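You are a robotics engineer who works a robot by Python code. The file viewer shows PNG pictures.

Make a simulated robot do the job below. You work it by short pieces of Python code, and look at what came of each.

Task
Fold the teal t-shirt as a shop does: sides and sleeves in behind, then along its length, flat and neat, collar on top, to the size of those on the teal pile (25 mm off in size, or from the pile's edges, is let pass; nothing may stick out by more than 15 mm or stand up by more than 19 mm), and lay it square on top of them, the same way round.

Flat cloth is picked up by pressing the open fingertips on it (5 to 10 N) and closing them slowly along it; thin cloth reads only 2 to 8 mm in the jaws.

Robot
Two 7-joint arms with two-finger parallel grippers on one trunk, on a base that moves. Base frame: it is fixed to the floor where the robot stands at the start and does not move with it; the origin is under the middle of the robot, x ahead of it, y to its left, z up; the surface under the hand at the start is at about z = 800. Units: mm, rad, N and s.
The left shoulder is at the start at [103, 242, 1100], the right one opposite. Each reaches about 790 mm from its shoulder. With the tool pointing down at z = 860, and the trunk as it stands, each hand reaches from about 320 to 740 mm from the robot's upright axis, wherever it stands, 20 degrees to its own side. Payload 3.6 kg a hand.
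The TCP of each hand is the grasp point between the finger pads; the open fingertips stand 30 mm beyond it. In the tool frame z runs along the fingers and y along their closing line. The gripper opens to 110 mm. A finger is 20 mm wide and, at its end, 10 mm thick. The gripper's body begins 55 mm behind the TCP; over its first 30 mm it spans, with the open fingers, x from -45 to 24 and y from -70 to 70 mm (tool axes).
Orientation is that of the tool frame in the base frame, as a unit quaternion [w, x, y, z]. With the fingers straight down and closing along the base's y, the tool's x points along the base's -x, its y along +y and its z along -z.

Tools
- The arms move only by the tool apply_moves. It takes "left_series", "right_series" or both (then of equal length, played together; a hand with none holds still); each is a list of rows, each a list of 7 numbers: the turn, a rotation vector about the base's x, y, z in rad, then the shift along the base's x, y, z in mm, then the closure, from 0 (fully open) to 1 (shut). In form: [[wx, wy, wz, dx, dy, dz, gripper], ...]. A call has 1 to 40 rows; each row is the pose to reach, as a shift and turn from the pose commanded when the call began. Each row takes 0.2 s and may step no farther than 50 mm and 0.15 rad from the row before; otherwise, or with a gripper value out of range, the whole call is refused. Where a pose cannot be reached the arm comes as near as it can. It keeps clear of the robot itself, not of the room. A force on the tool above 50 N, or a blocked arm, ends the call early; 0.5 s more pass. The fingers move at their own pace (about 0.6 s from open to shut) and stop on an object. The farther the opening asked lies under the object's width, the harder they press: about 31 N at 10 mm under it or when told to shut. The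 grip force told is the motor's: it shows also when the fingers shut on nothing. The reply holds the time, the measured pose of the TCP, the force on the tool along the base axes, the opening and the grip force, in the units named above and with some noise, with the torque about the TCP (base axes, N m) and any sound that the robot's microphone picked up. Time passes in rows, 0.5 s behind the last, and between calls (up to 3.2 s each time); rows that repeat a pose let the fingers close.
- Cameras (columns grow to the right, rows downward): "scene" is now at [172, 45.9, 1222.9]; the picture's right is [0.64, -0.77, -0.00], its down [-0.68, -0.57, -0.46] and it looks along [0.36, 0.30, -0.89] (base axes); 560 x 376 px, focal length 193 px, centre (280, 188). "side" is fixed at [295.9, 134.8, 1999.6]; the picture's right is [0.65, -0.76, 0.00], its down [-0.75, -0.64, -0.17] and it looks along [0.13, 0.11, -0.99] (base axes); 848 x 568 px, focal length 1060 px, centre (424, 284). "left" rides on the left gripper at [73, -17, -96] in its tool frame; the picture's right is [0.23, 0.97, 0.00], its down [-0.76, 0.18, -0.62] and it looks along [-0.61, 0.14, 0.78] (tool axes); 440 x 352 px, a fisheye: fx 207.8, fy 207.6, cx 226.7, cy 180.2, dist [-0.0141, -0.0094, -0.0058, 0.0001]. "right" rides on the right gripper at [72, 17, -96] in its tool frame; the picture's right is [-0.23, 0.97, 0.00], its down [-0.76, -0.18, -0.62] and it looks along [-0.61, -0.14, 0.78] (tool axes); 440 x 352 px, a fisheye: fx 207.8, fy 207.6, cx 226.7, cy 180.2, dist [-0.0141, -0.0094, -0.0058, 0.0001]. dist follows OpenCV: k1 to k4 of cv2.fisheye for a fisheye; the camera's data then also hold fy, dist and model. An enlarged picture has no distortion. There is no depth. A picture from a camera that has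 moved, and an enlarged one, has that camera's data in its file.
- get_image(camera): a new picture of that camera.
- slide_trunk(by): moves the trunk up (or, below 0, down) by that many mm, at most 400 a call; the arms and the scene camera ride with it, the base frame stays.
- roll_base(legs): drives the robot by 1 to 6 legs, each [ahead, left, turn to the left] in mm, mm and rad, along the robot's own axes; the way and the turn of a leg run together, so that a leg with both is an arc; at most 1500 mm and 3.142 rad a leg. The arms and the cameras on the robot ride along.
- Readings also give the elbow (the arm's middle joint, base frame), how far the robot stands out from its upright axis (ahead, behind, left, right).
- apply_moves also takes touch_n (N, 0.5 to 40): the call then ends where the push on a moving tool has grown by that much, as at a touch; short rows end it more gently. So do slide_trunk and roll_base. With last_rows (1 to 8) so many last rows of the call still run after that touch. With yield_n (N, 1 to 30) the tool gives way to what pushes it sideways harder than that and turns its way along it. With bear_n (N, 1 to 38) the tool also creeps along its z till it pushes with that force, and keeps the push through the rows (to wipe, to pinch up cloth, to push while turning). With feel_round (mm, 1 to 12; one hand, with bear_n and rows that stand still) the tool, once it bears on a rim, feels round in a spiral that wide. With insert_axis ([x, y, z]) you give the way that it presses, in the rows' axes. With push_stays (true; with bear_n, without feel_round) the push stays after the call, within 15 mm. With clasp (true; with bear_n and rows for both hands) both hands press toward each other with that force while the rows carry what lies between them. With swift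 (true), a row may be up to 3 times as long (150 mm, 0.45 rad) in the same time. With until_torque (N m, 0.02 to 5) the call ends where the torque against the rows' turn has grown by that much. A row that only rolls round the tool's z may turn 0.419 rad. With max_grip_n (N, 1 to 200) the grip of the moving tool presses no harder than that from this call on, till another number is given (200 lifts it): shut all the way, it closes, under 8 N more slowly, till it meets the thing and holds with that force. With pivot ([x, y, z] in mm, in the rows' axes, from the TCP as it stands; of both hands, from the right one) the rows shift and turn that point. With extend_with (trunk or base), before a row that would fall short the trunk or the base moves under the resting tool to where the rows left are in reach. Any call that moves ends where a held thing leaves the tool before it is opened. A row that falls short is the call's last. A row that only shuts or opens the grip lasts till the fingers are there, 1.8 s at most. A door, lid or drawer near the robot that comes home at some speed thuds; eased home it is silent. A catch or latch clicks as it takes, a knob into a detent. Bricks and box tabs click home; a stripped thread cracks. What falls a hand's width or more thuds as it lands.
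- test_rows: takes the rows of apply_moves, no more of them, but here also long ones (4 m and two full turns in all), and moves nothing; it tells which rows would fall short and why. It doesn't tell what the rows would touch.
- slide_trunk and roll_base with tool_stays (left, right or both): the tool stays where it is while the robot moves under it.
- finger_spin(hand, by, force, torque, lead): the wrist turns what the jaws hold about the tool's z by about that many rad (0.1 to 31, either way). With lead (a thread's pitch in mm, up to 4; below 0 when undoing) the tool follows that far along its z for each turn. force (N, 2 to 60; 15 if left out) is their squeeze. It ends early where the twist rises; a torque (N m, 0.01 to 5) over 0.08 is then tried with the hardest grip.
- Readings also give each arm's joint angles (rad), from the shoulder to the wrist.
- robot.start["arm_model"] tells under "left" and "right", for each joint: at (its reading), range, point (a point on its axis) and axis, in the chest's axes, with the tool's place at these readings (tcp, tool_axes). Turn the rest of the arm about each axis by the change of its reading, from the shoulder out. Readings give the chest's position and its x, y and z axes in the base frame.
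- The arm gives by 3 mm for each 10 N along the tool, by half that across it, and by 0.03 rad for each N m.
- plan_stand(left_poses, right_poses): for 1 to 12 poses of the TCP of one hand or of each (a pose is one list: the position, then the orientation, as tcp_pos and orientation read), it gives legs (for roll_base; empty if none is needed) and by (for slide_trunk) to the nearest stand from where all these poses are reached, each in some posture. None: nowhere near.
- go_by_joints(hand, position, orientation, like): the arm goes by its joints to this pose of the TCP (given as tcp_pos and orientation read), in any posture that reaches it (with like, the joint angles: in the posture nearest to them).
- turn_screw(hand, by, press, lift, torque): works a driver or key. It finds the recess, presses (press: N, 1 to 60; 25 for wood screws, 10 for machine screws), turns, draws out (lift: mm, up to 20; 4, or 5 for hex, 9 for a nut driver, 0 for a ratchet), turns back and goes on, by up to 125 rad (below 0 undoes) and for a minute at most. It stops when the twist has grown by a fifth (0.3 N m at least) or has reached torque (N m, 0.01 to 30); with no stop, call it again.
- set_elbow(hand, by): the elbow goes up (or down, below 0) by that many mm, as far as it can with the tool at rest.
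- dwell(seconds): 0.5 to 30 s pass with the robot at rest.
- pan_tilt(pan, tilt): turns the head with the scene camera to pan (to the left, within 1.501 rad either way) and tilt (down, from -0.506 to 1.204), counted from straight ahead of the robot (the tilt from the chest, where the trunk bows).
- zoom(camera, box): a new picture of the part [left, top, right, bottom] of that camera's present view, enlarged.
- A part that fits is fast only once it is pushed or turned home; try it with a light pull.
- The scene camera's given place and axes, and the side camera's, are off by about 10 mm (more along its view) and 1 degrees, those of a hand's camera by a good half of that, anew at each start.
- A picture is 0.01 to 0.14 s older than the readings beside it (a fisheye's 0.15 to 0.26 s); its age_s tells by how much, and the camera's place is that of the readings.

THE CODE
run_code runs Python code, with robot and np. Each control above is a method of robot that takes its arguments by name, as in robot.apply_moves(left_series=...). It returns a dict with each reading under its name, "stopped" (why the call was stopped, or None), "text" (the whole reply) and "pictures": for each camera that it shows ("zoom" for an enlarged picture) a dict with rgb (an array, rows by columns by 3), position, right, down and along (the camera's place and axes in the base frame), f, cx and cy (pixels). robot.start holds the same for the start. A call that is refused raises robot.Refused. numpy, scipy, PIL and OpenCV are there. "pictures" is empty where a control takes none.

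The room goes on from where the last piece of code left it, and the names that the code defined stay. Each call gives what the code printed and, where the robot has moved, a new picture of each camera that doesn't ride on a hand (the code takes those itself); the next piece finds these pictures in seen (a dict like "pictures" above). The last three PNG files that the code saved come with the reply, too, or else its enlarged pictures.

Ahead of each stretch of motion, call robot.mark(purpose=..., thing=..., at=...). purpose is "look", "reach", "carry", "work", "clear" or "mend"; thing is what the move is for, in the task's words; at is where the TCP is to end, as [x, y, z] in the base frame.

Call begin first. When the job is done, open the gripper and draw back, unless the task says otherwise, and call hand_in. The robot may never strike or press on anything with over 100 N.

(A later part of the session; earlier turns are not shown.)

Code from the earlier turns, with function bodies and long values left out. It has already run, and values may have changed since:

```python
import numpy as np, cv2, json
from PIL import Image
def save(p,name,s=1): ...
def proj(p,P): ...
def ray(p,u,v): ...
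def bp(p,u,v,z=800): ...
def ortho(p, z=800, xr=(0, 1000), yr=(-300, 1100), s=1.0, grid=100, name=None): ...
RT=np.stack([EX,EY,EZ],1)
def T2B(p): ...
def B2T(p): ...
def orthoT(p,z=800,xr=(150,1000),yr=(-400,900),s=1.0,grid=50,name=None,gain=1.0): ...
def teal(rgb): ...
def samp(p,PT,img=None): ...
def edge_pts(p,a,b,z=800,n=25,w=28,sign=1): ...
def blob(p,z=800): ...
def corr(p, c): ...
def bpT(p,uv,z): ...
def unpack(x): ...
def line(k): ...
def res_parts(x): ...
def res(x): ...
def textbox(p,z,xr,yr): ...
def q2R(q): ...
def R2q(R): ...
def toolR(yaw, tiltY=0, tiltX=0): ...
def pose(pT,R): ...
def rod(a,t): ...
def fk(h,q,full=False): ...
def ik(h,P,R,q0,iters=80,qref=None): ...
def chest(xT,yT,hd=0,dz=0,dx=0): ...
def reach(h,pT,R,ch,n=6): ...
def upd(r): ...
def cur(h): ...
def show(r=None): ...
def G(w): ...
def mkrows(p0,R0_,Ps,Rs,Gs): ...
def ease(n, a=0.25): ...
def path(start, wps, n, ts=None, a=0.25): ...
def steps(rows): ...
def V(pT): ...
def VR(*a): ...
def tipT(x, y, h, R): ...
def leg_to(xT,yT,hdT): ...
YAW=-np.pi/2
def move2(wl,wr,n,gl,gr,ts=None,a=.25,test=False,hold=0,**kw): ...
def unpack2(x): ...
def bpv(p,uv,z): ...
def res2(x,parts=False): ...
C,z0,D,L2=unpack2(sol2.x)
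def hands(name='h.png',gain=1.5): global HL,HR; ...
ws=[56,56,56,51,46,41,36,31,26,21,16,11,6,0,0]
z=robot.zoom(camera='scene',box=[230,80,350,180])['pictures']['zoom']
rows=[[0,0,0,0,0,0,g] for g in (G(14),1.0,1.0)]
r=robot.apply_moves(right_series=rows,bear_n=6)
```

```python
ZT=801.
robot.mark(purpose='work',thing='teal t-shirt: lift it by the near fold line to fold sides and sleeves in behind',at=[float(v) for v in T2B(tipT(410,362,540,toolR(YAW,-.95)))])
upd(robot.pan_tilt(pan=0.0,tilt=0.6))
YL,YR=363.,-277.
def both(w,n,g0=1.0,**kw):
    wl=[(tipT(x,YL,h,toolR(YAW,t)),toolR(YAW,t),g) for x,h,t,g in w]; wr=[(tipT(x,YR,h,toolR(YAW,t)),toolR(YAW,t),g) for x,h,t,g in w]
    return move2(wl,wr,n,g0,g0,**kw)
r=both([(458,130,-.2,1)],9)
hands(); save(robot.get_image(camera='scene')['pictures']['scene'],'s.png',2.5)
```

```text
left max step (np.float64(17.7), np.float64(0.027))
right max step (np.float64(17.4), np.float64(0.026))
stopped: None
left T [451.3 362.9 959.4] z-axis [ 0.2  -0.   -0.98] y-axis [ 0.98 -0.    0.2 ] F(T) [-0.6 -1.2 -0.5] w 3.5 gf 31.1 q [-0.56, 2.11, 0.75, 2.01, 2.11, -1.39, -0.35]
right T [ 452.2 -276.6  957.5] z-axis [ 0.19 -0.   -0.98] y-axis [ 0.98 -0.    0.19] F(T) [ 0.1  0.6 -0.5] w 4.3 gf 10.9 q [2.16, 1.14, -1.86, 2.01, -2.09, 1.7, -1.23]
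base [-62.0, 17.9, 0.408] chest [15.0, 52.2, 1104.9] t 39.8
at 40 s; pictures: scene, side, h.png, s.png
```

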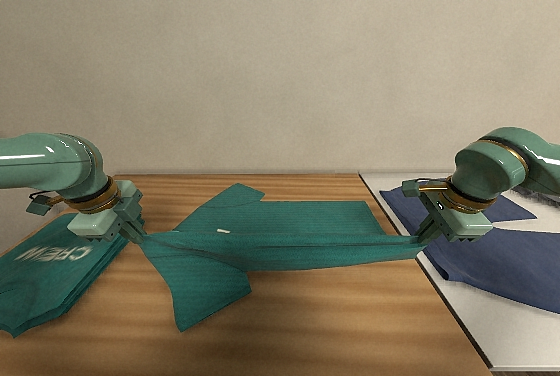

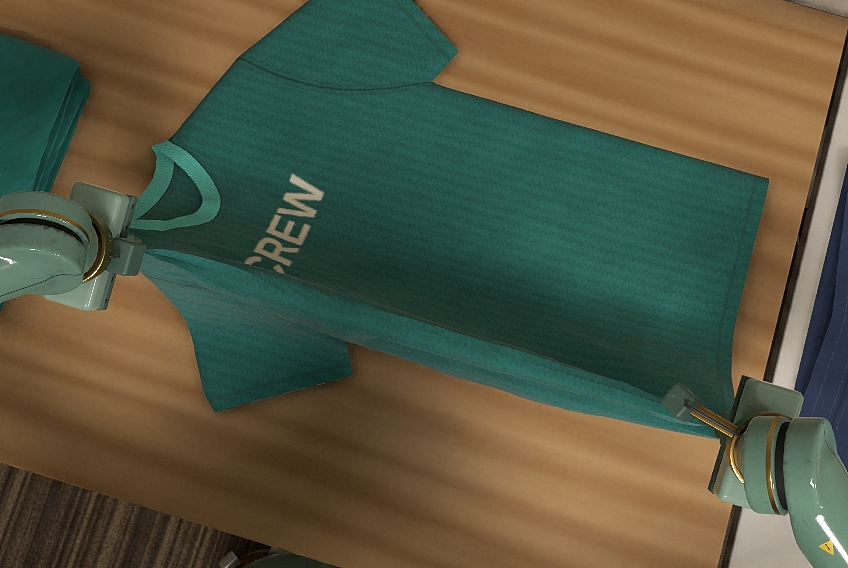

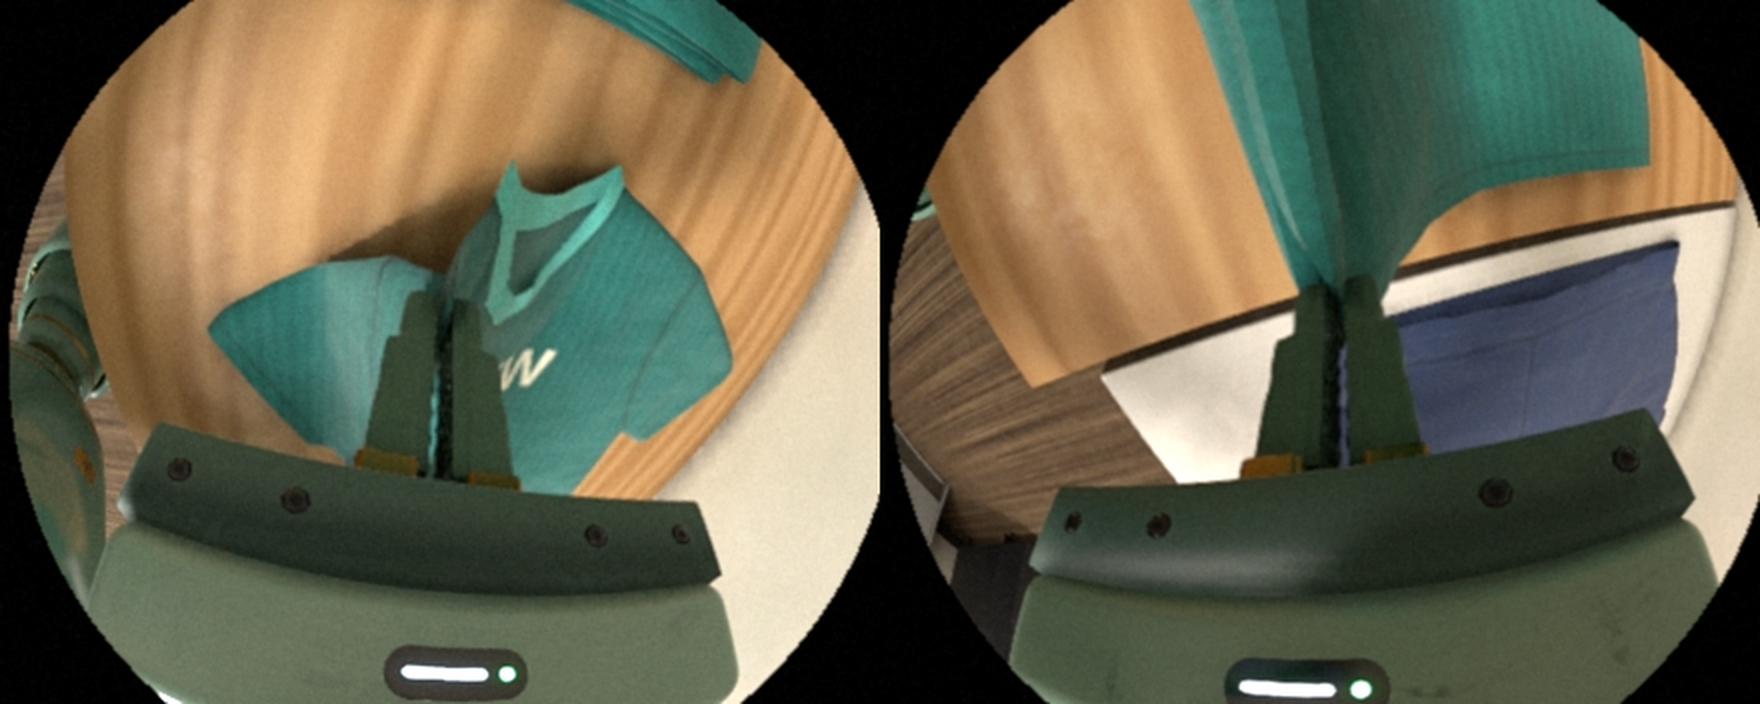

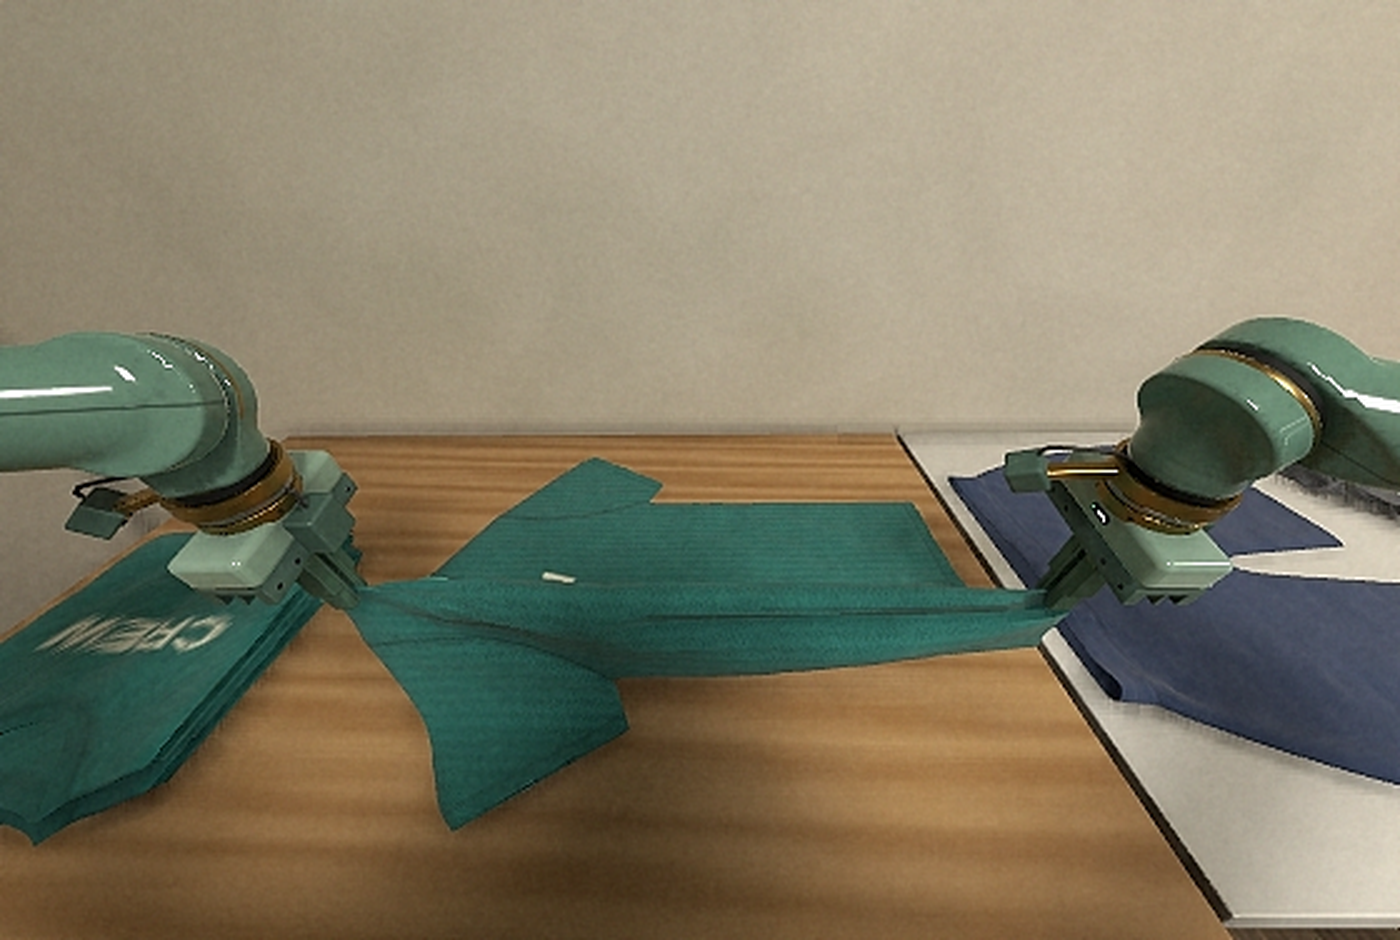

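```python
r=both([(452,270,-.45,1),(435,410,-.7,1),(410,535,-.9,1)],24)
hands(); save(robot.get_image(camera='scene')['pictures']['scene'],'s.png',2.5)
```

```text
left max step (np.float64(20.4), np.float64(0.037))
right max step (np.float64(20.5), np.float64(0.037))
stopped: None
left T [ 387.1  363.  1354.3] z-axis [ 0.78 -0.   -0.62] y-axis [0.62 0.   0.78] F(T) [-0.5 -1.1 -0.6] w 3.5 gf 31.3 q [0.15, 2.16, 1.06, 1.78, 2.45, -1.82, -0.29]
right T [ 386.2 -276.6 1354.1] z-axis [ 0.78 -0.   -0.62] y-axis [0.62 0.   0.78] F(T) [-0.4  0.1 -0.6] w 4.3 gf 11.0 q [2.76, 1.02, -1.36, 1.79, -2.32, 2.28, -1.63]
base [-62.0, 17.9, 0.408] chest [14.8, 52.0, 1105.0] t 45.5
at 46 s; pictures: scene, side, h.png, s.png
```

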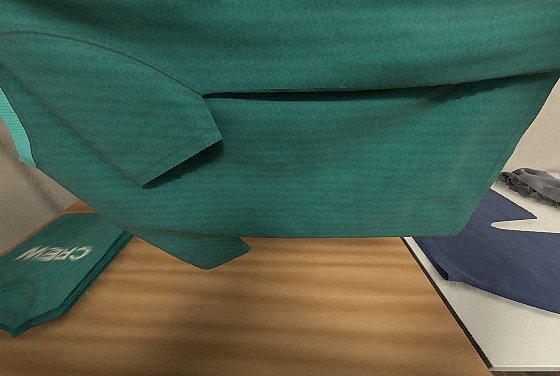

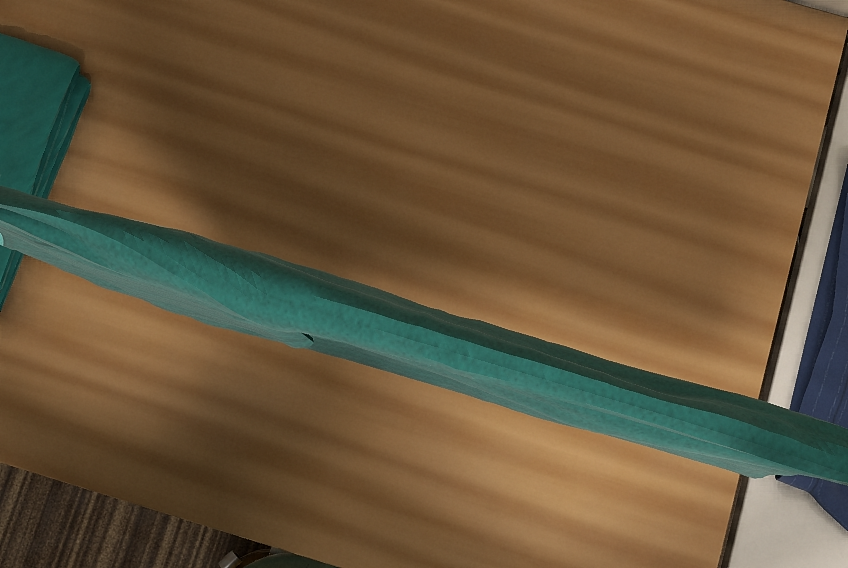

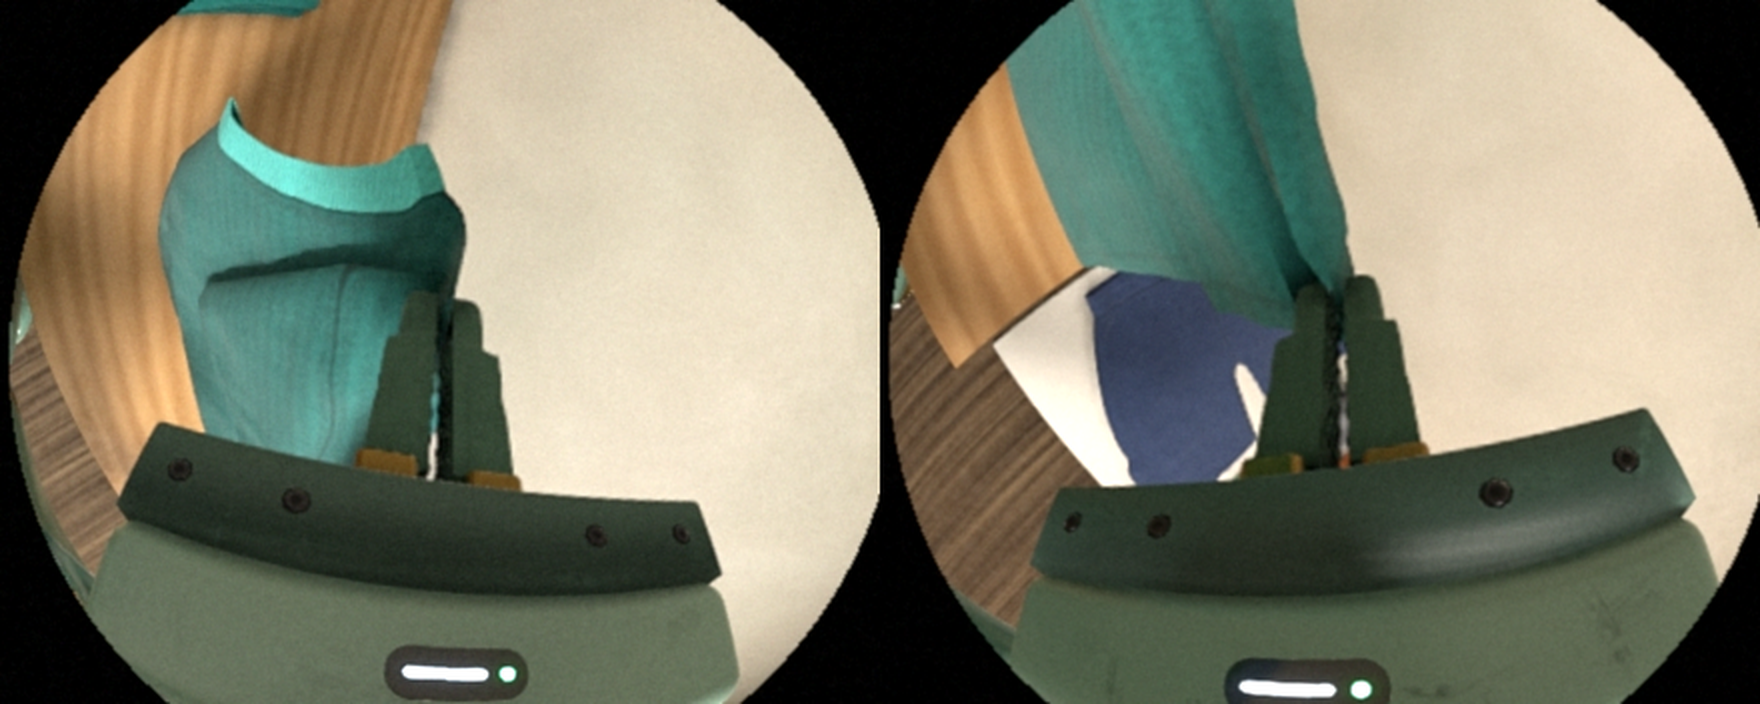

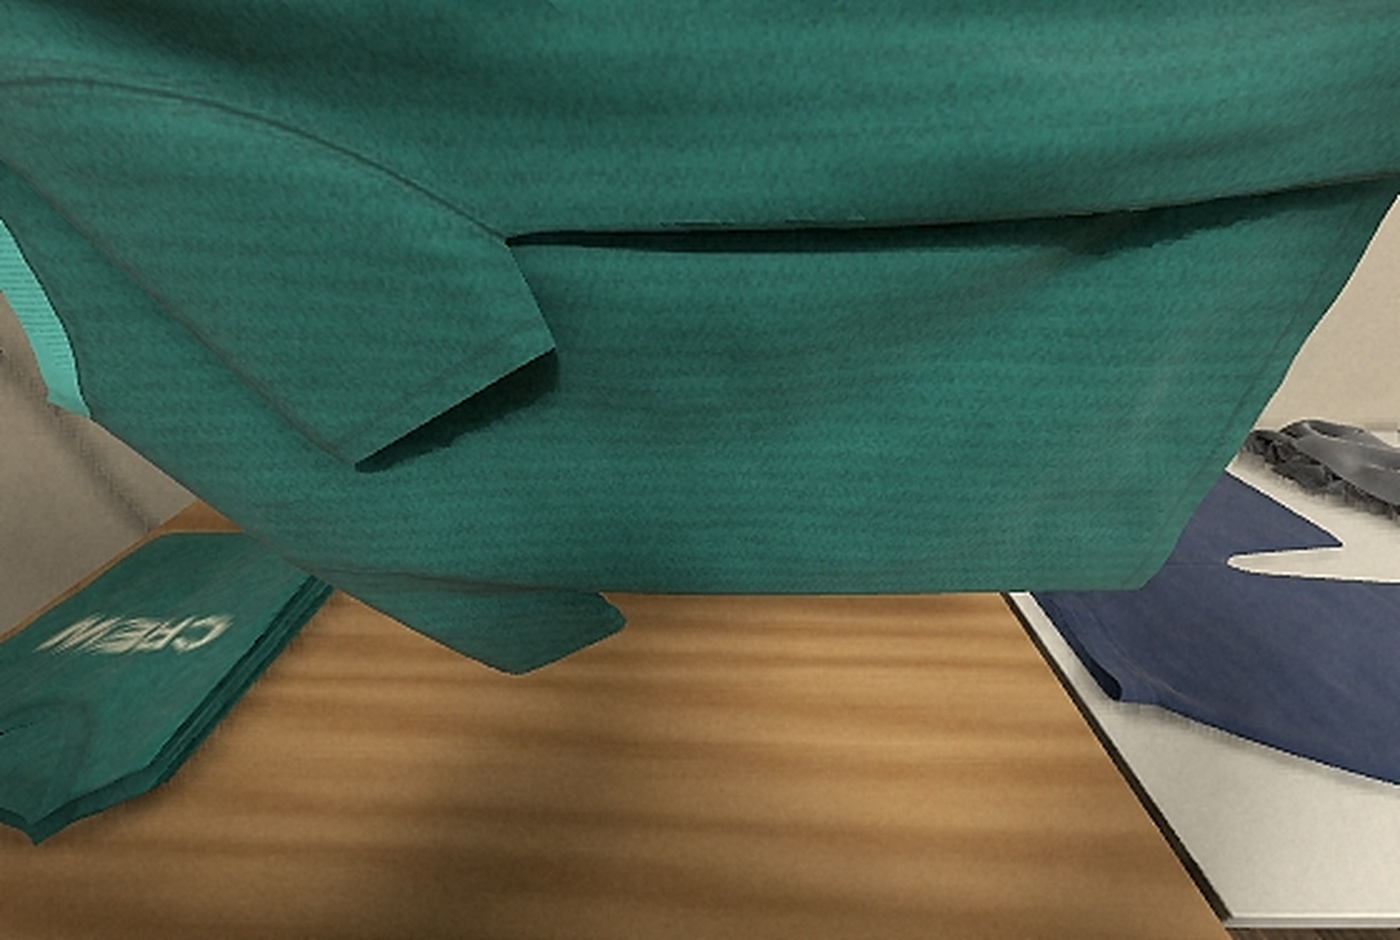

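```python
def orthoV(p,X,yr=(-400,500),zr=(780,1400),s=1.5,name=None,gain=1.3,grid=50):
    H=int((zr[1]-zr[0])*s); W=int((yr[1]-yr[0])*s)
    Z,Y=np.meshgrid(zr[1]-(np.arange(H)+.5)/s, yr[1]-(np.arange(W)+.5)/s, indexing='ij')
    u,v=proj(p,np.stack([np.full_like(Z,X),Y,Z],-1)@RT.T)
    im=np.clip(cv2.remap(np.ascontiguousarray(p['rgb']),(u-.5).astype(np.float32),(v-.5).astype(np.float32),cv2.INTER_CUBIC)*gain,0,255).astype(np.uint8); ov=im.copy()
    for z in range(int(np.ceil(zr[0]/grid)*grid),zr[1],grid): r=int((zr[1]-z)*s); cv2.line(ov,(0,r),(W,r),(255,255,0),1)
    for y in range(int(np.ceil(yr[0]/grid)*grid),yr[1],grid): c=int((yr[1]-y)*s); cv2.line(ov,(c,0),(c,H),(255,255,0),1)
    im=cv2.addWeighted(im,.8,ov,.2,0)
    for z in range(int(np.ceil(zr[0]/grid)*grid),zr[1],grid): cv2.putText(im,str(z),(2,int((zr[1]-z)*s)-2),0,.4,(255,255,255),1)
    for y in range(int(np.ceil(yr[0]/grid)*grid),yr[1],grid): cv2.putText(im,str(y),(int((yr[1]-y)*s)+2,12),0,.4,(255,255,255),1)
    if name: Image.fromarray(im).save(name)
    return im
def cam(c): return corr(robot.get_image(camera=c)['pictures'][c],C[c])
sc=cam('scene'); print(B2T(sc['position']))
orthoV(sc,420,name='a.png'); orthoT(cam('side'),z=1335,xr=(330,520),yr=(-300,400),s=2,gain=1.3,grid=20,name='b.png');
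```

```text
[ 159.68979059   42.0043458  1266.96194685]
at 47 s; pictures: a.png, b.png
```

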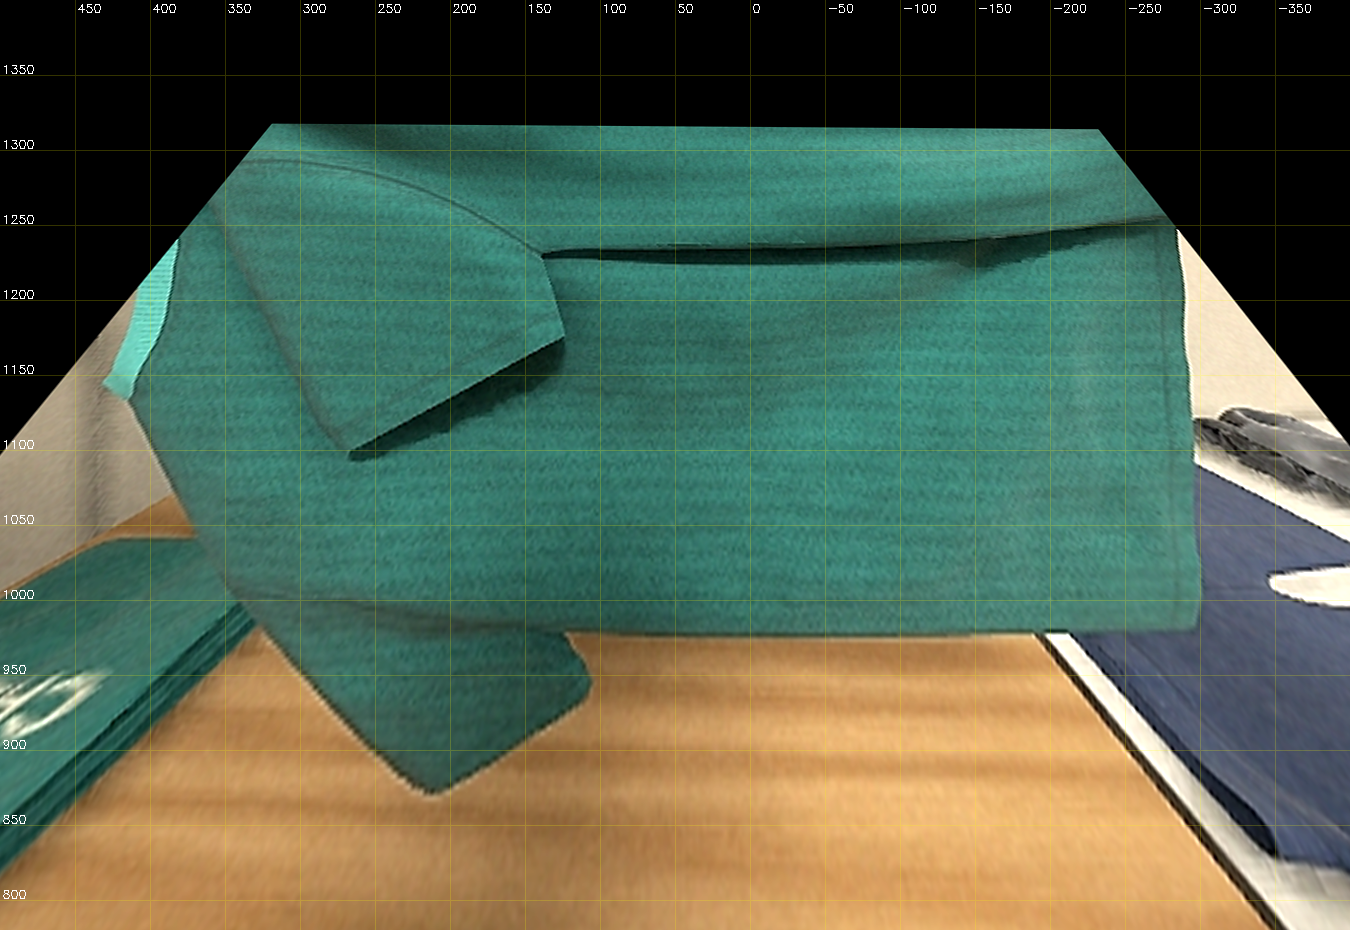

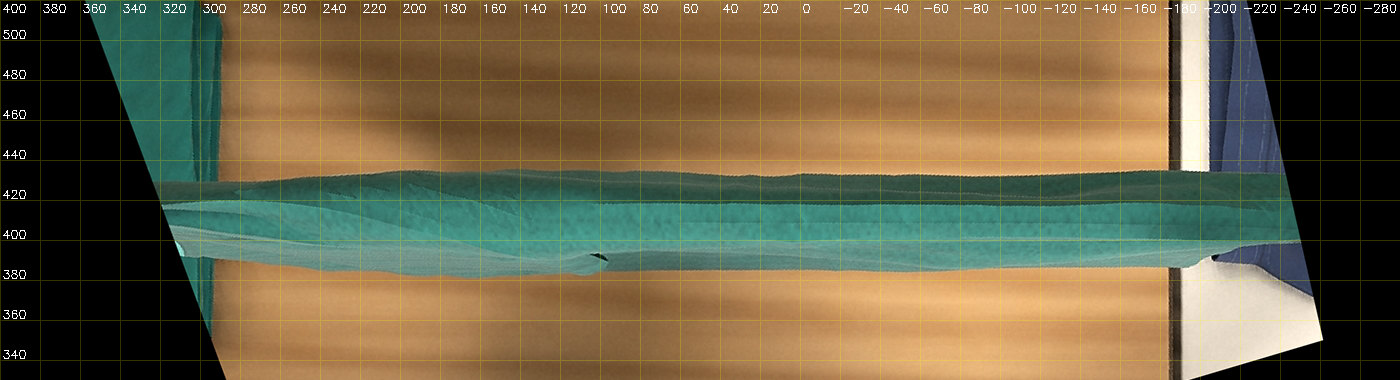

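```python
robot.mark(purpose='work',thing='teal t-shirt: lay the far side and sleeve face down',at=[float(v) for v in T2B(tipT(720,YL,262,toolR(YAW,-.7)))])
r=both([(440,503,-.88,1),(495,476,-.85,1),(575,412,-.8,1)],14)
sc=cam('scene'); save(sc,'s.png',2.5); orthoT(cam('side'),z=803,gain=1.3,xr=(300,850),yr=(-400,550),s=1.5,name='b.png');
```

```text
left max step (np.float64(18.5), np.float64(0.009))
right max step (np.float64(18.5), np.float64(0.009))
stopped: None
left T [ 554.2  363.  1233.6] z-axis [ 0.72  0.   -0.7 ] y-axis [ 0.7  -0.    0.72] F(T) [-0.6 -0.8 -0.6] w 3.5 gf 31.1 q [-0.33, 2.27, 1.02, 1.61, 2.09, -1.4, -0.5]
right T [ 554.1 -277.1 1234.1] z-axis [ 0.72  0.   -0.7 ] y-axis [0.7  0.   0.72] F(T) [-0.4 -0.  -0.6] w 4.3 gf 10.3 q [2.3, 0.93, -1.38, 1.61, -2.33, 1.84, -1.49]
base [-62.0, 17.9, 0.408] chest [15.0, 52.1, 1105.2] t 50.0
at 51 s; pictures: scene, side, s.png, b.png
```

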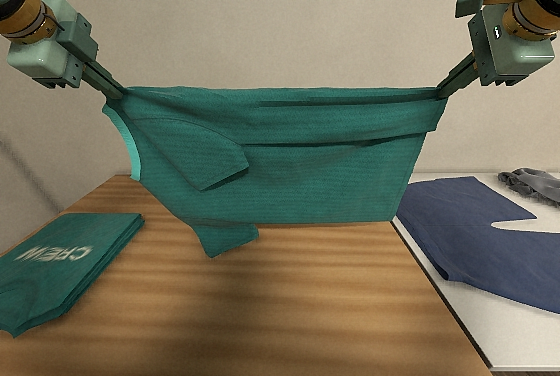

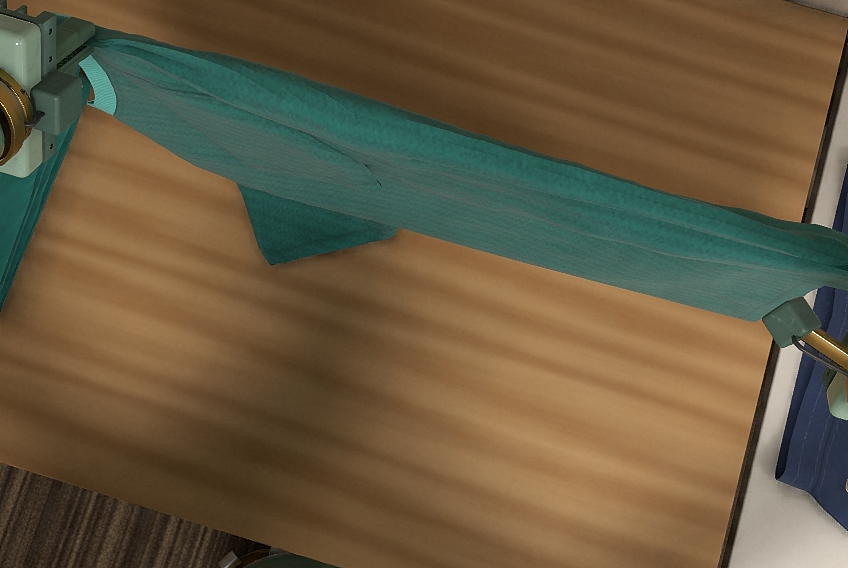

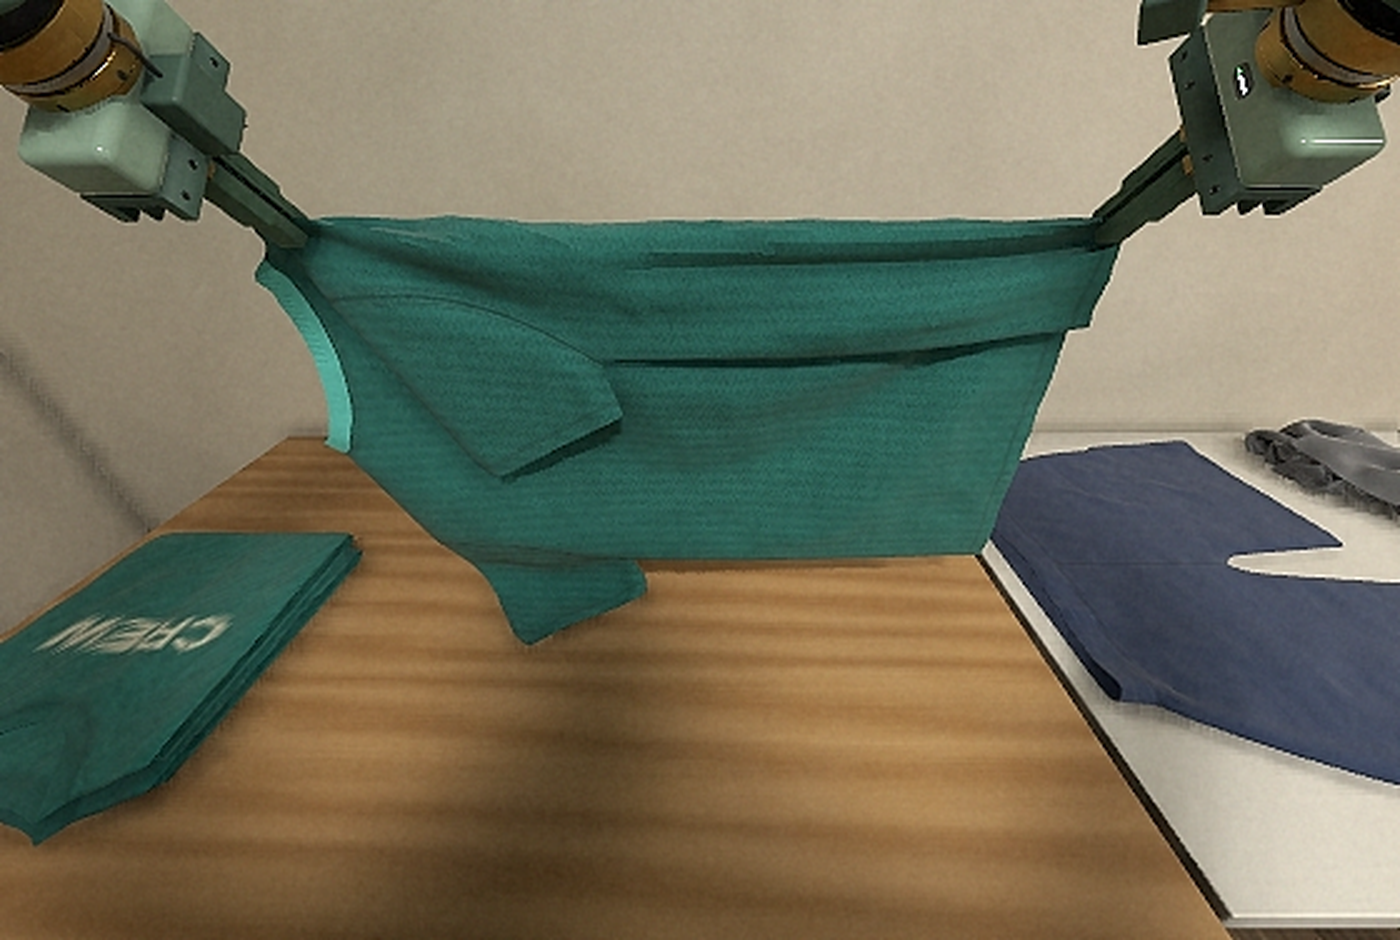

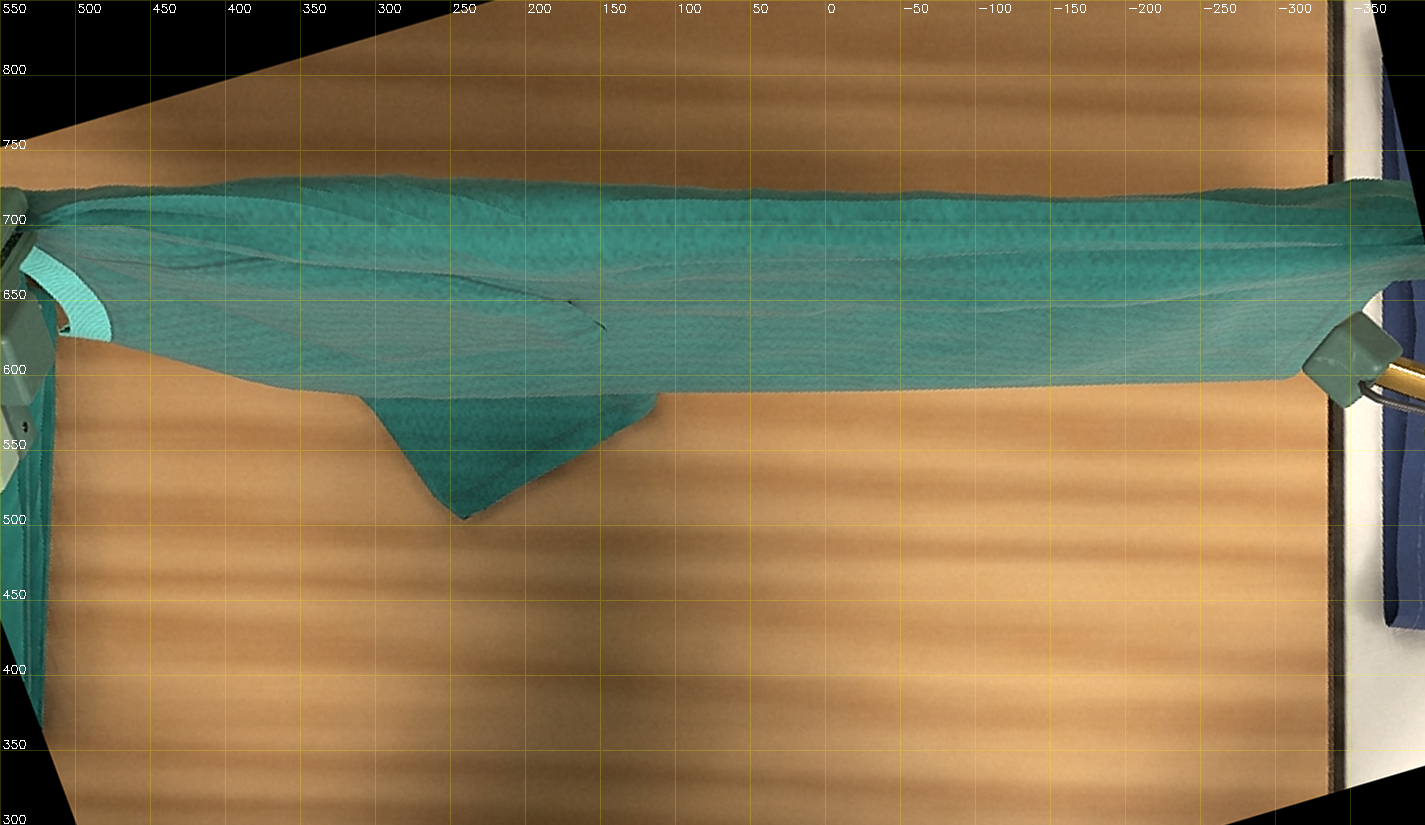

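```python
w=[(640,372,-.8,1),(755,258,-.8,1)]
ser=both(w,14,test=True)
if 'every row' in robot.test_rows(**ser)['text']:
    r=both(w,14)
    sc=cam('scene'); save(robot.zoom(camera='scene',box=[110,110,440,270])['pictures']['zoom'],'s.png',2.5); orthoT(cam('side'),z=803,gain=1.3,xr=(400,950),yr=(-400,550),s=1.5,name='b.png'); hands()
```

```text
left max step (np.float64(21.0), np.float64(0.001))
right max step (np.float64(21.0), np.float64(0.001))
every row is in reach
left max step (np.float64(21.0), np.float64(0.001))
right max step (np.float64(21.0), np.float64(0.001))
stopped: None
left T [ 732.2  362.9 1080.3] z-axis [ 0.72  0.   -0.7 ] y-axis [ 0.7  -0.    0.72] F(T) [-0.6 -0.5 -0.5] w 3.5 gf 31.2 q [-1.01, 2.56, 1.3, 0.96, 1.82, -1.06, -0.85]
right T [ 733.5 -277.4 1079.1] z-axis [ 0.72  0.   -0.7 ] y-axis [ 0.7  -0.    0.72] F(T) [-0.4 -0.2 -0.5] w 4.3 gf 10.5 q [1.9, 0.59, -1.34, 0.95, -2.33, 1.3, -1.54]
base [-62.0, 17.9, 0.408] chest [15.1, 52.1, 1105.9] t 54.7
at 55 s; pictures: scene, side, s.png, b.png, h.png
```

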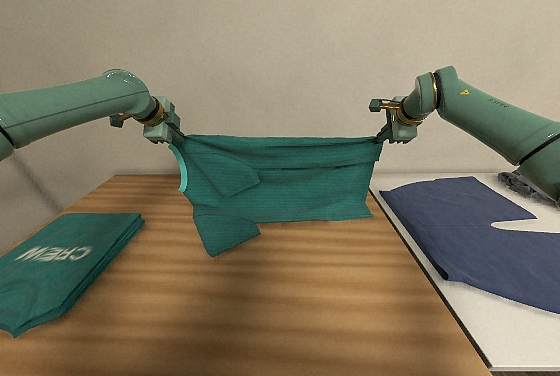

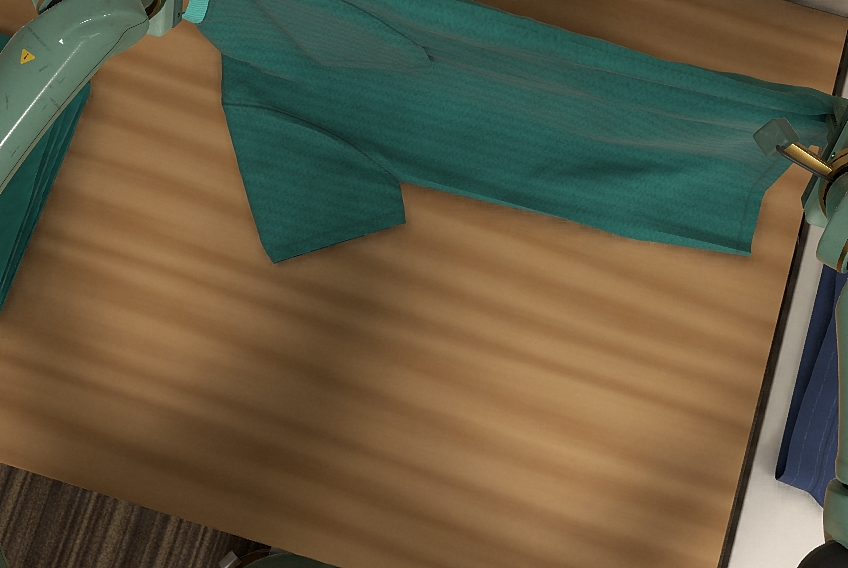

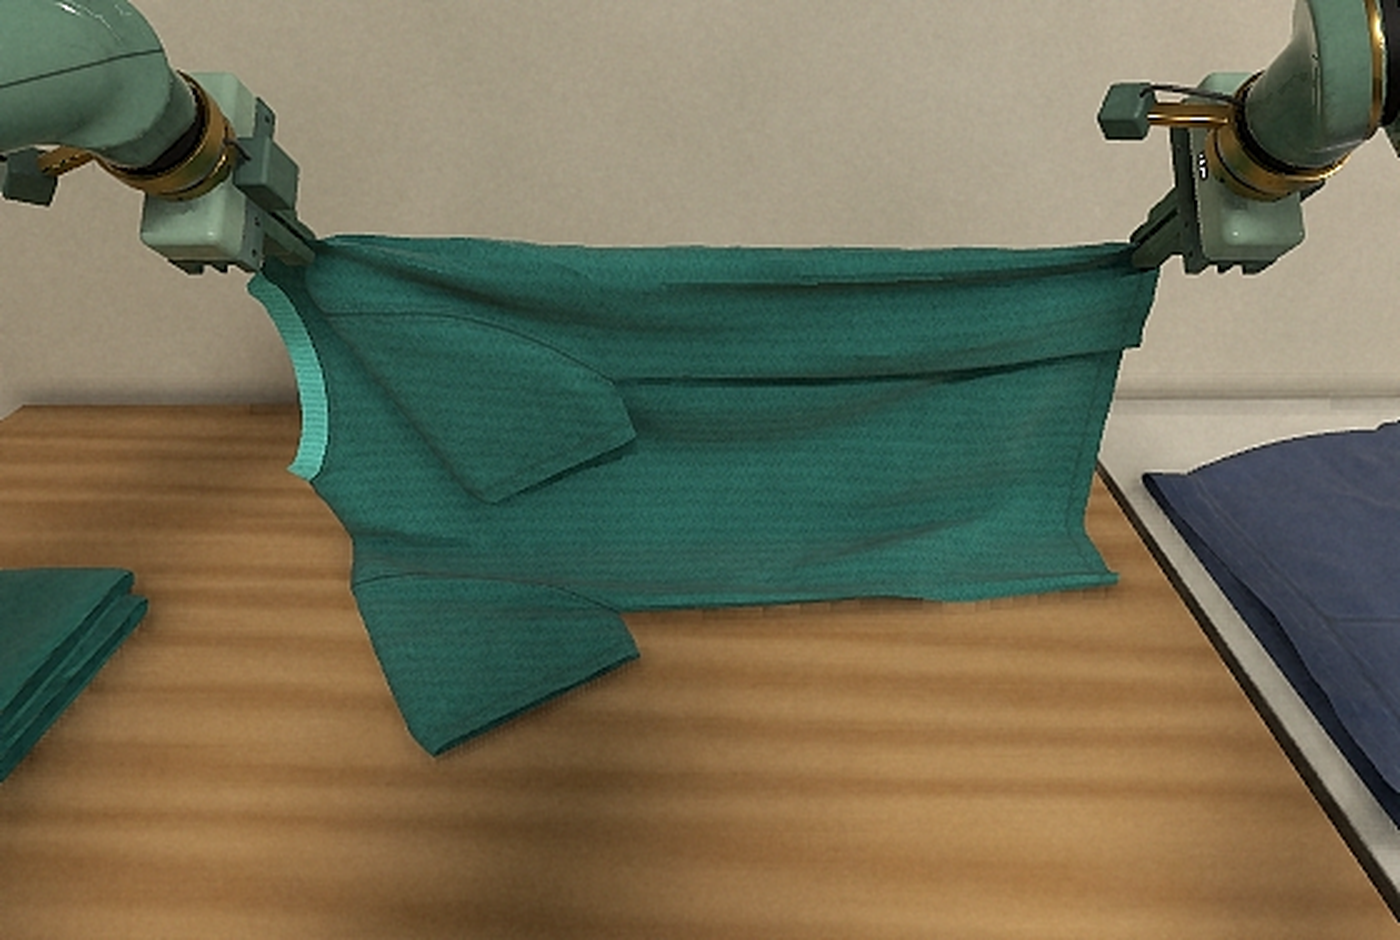

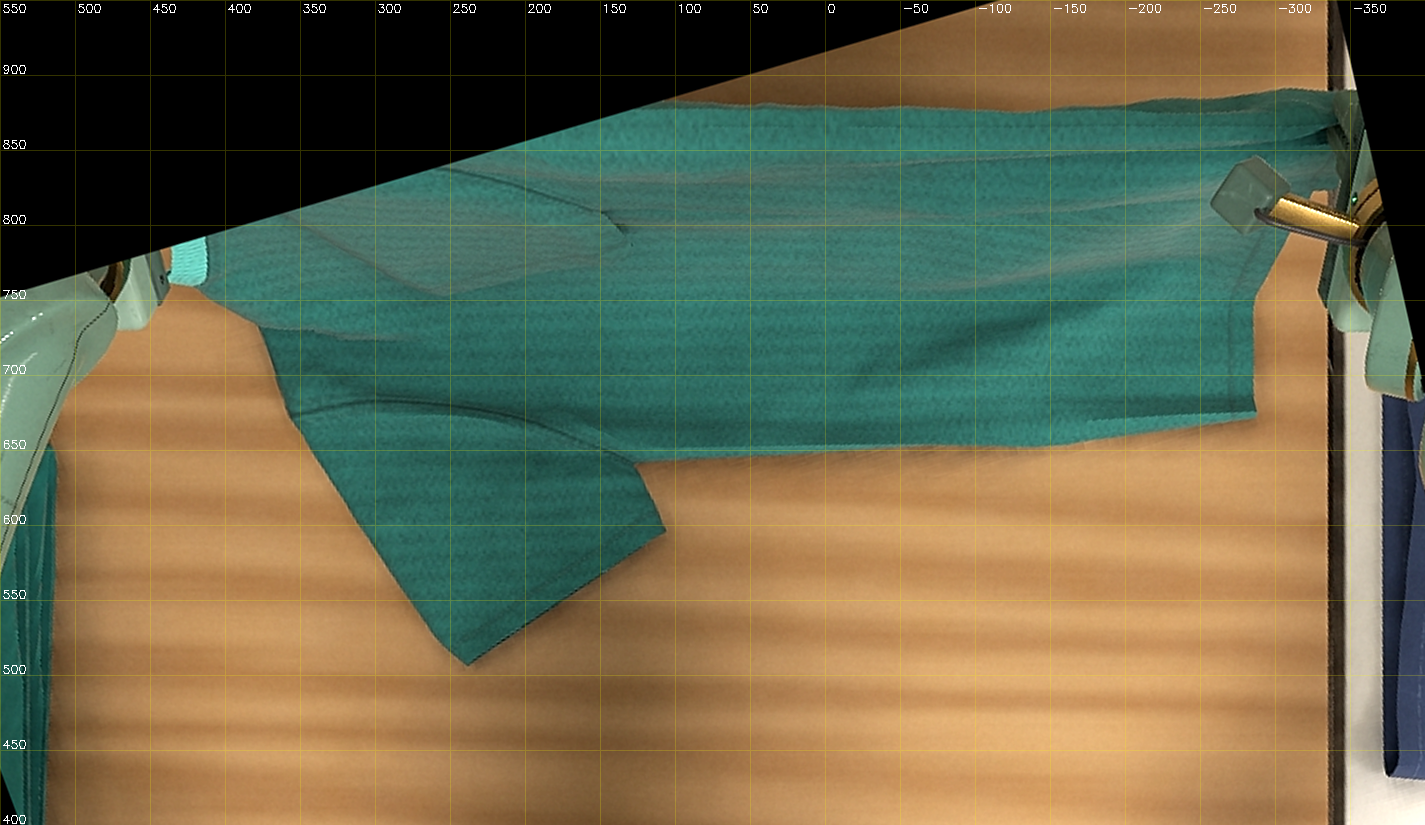

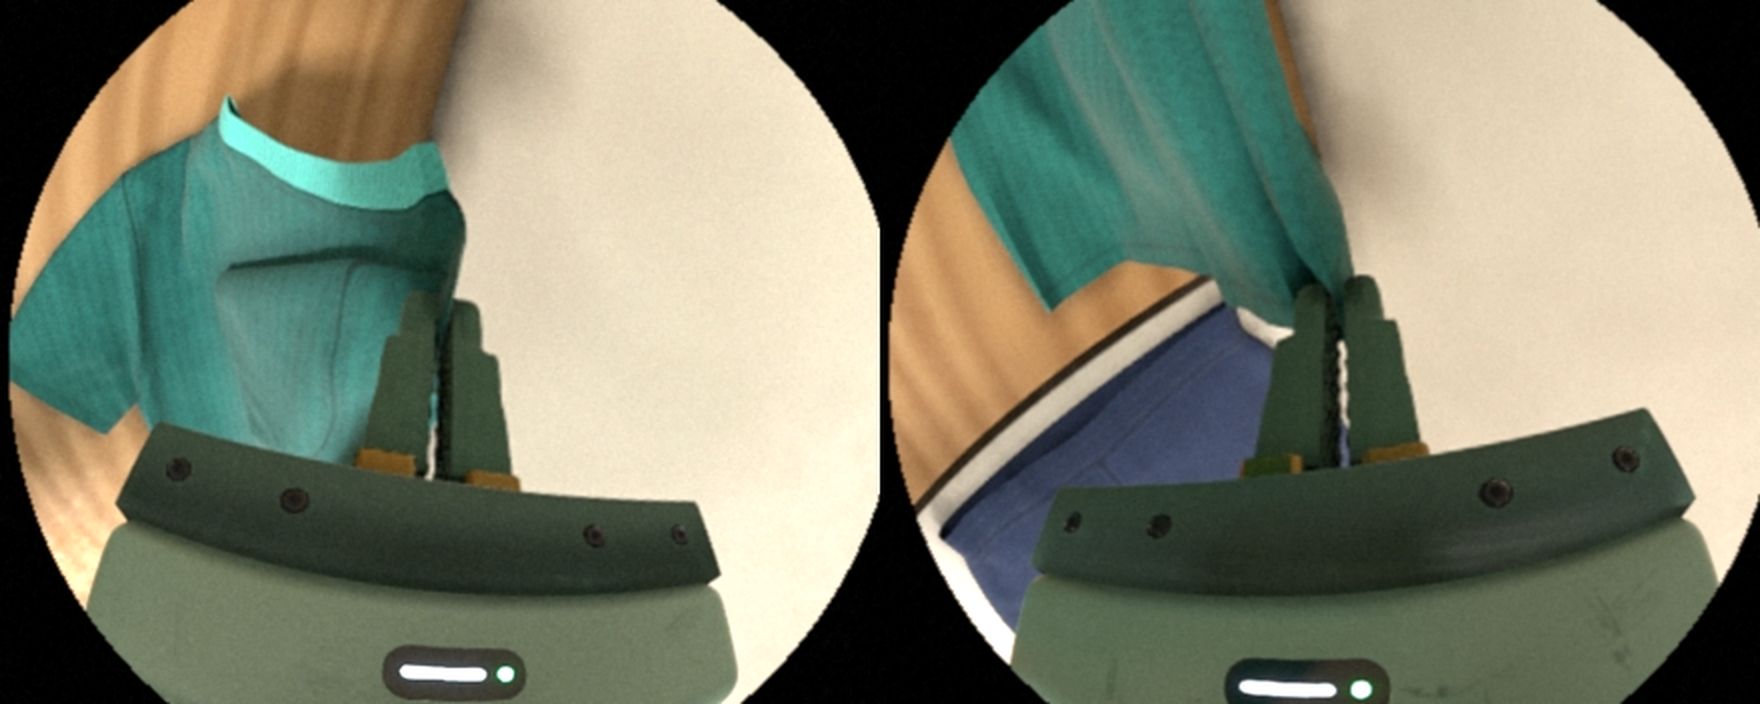

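```python
save(robot.zoom(camera='scene',box=[305,185,385,235])['pictures']['zoom'],'a.png',2.5)
save(robot.zoom(camera='right',box=[30,70,170,190])['pictures']['zoom'],'b.png',2.2)
save(robot.zoom(camera='side',box=[560,130,810,290])['pictures']['zoom'],'c.png',1.5)
```

```text
at 55 s; pictures: a.png, b.png, c.png
```

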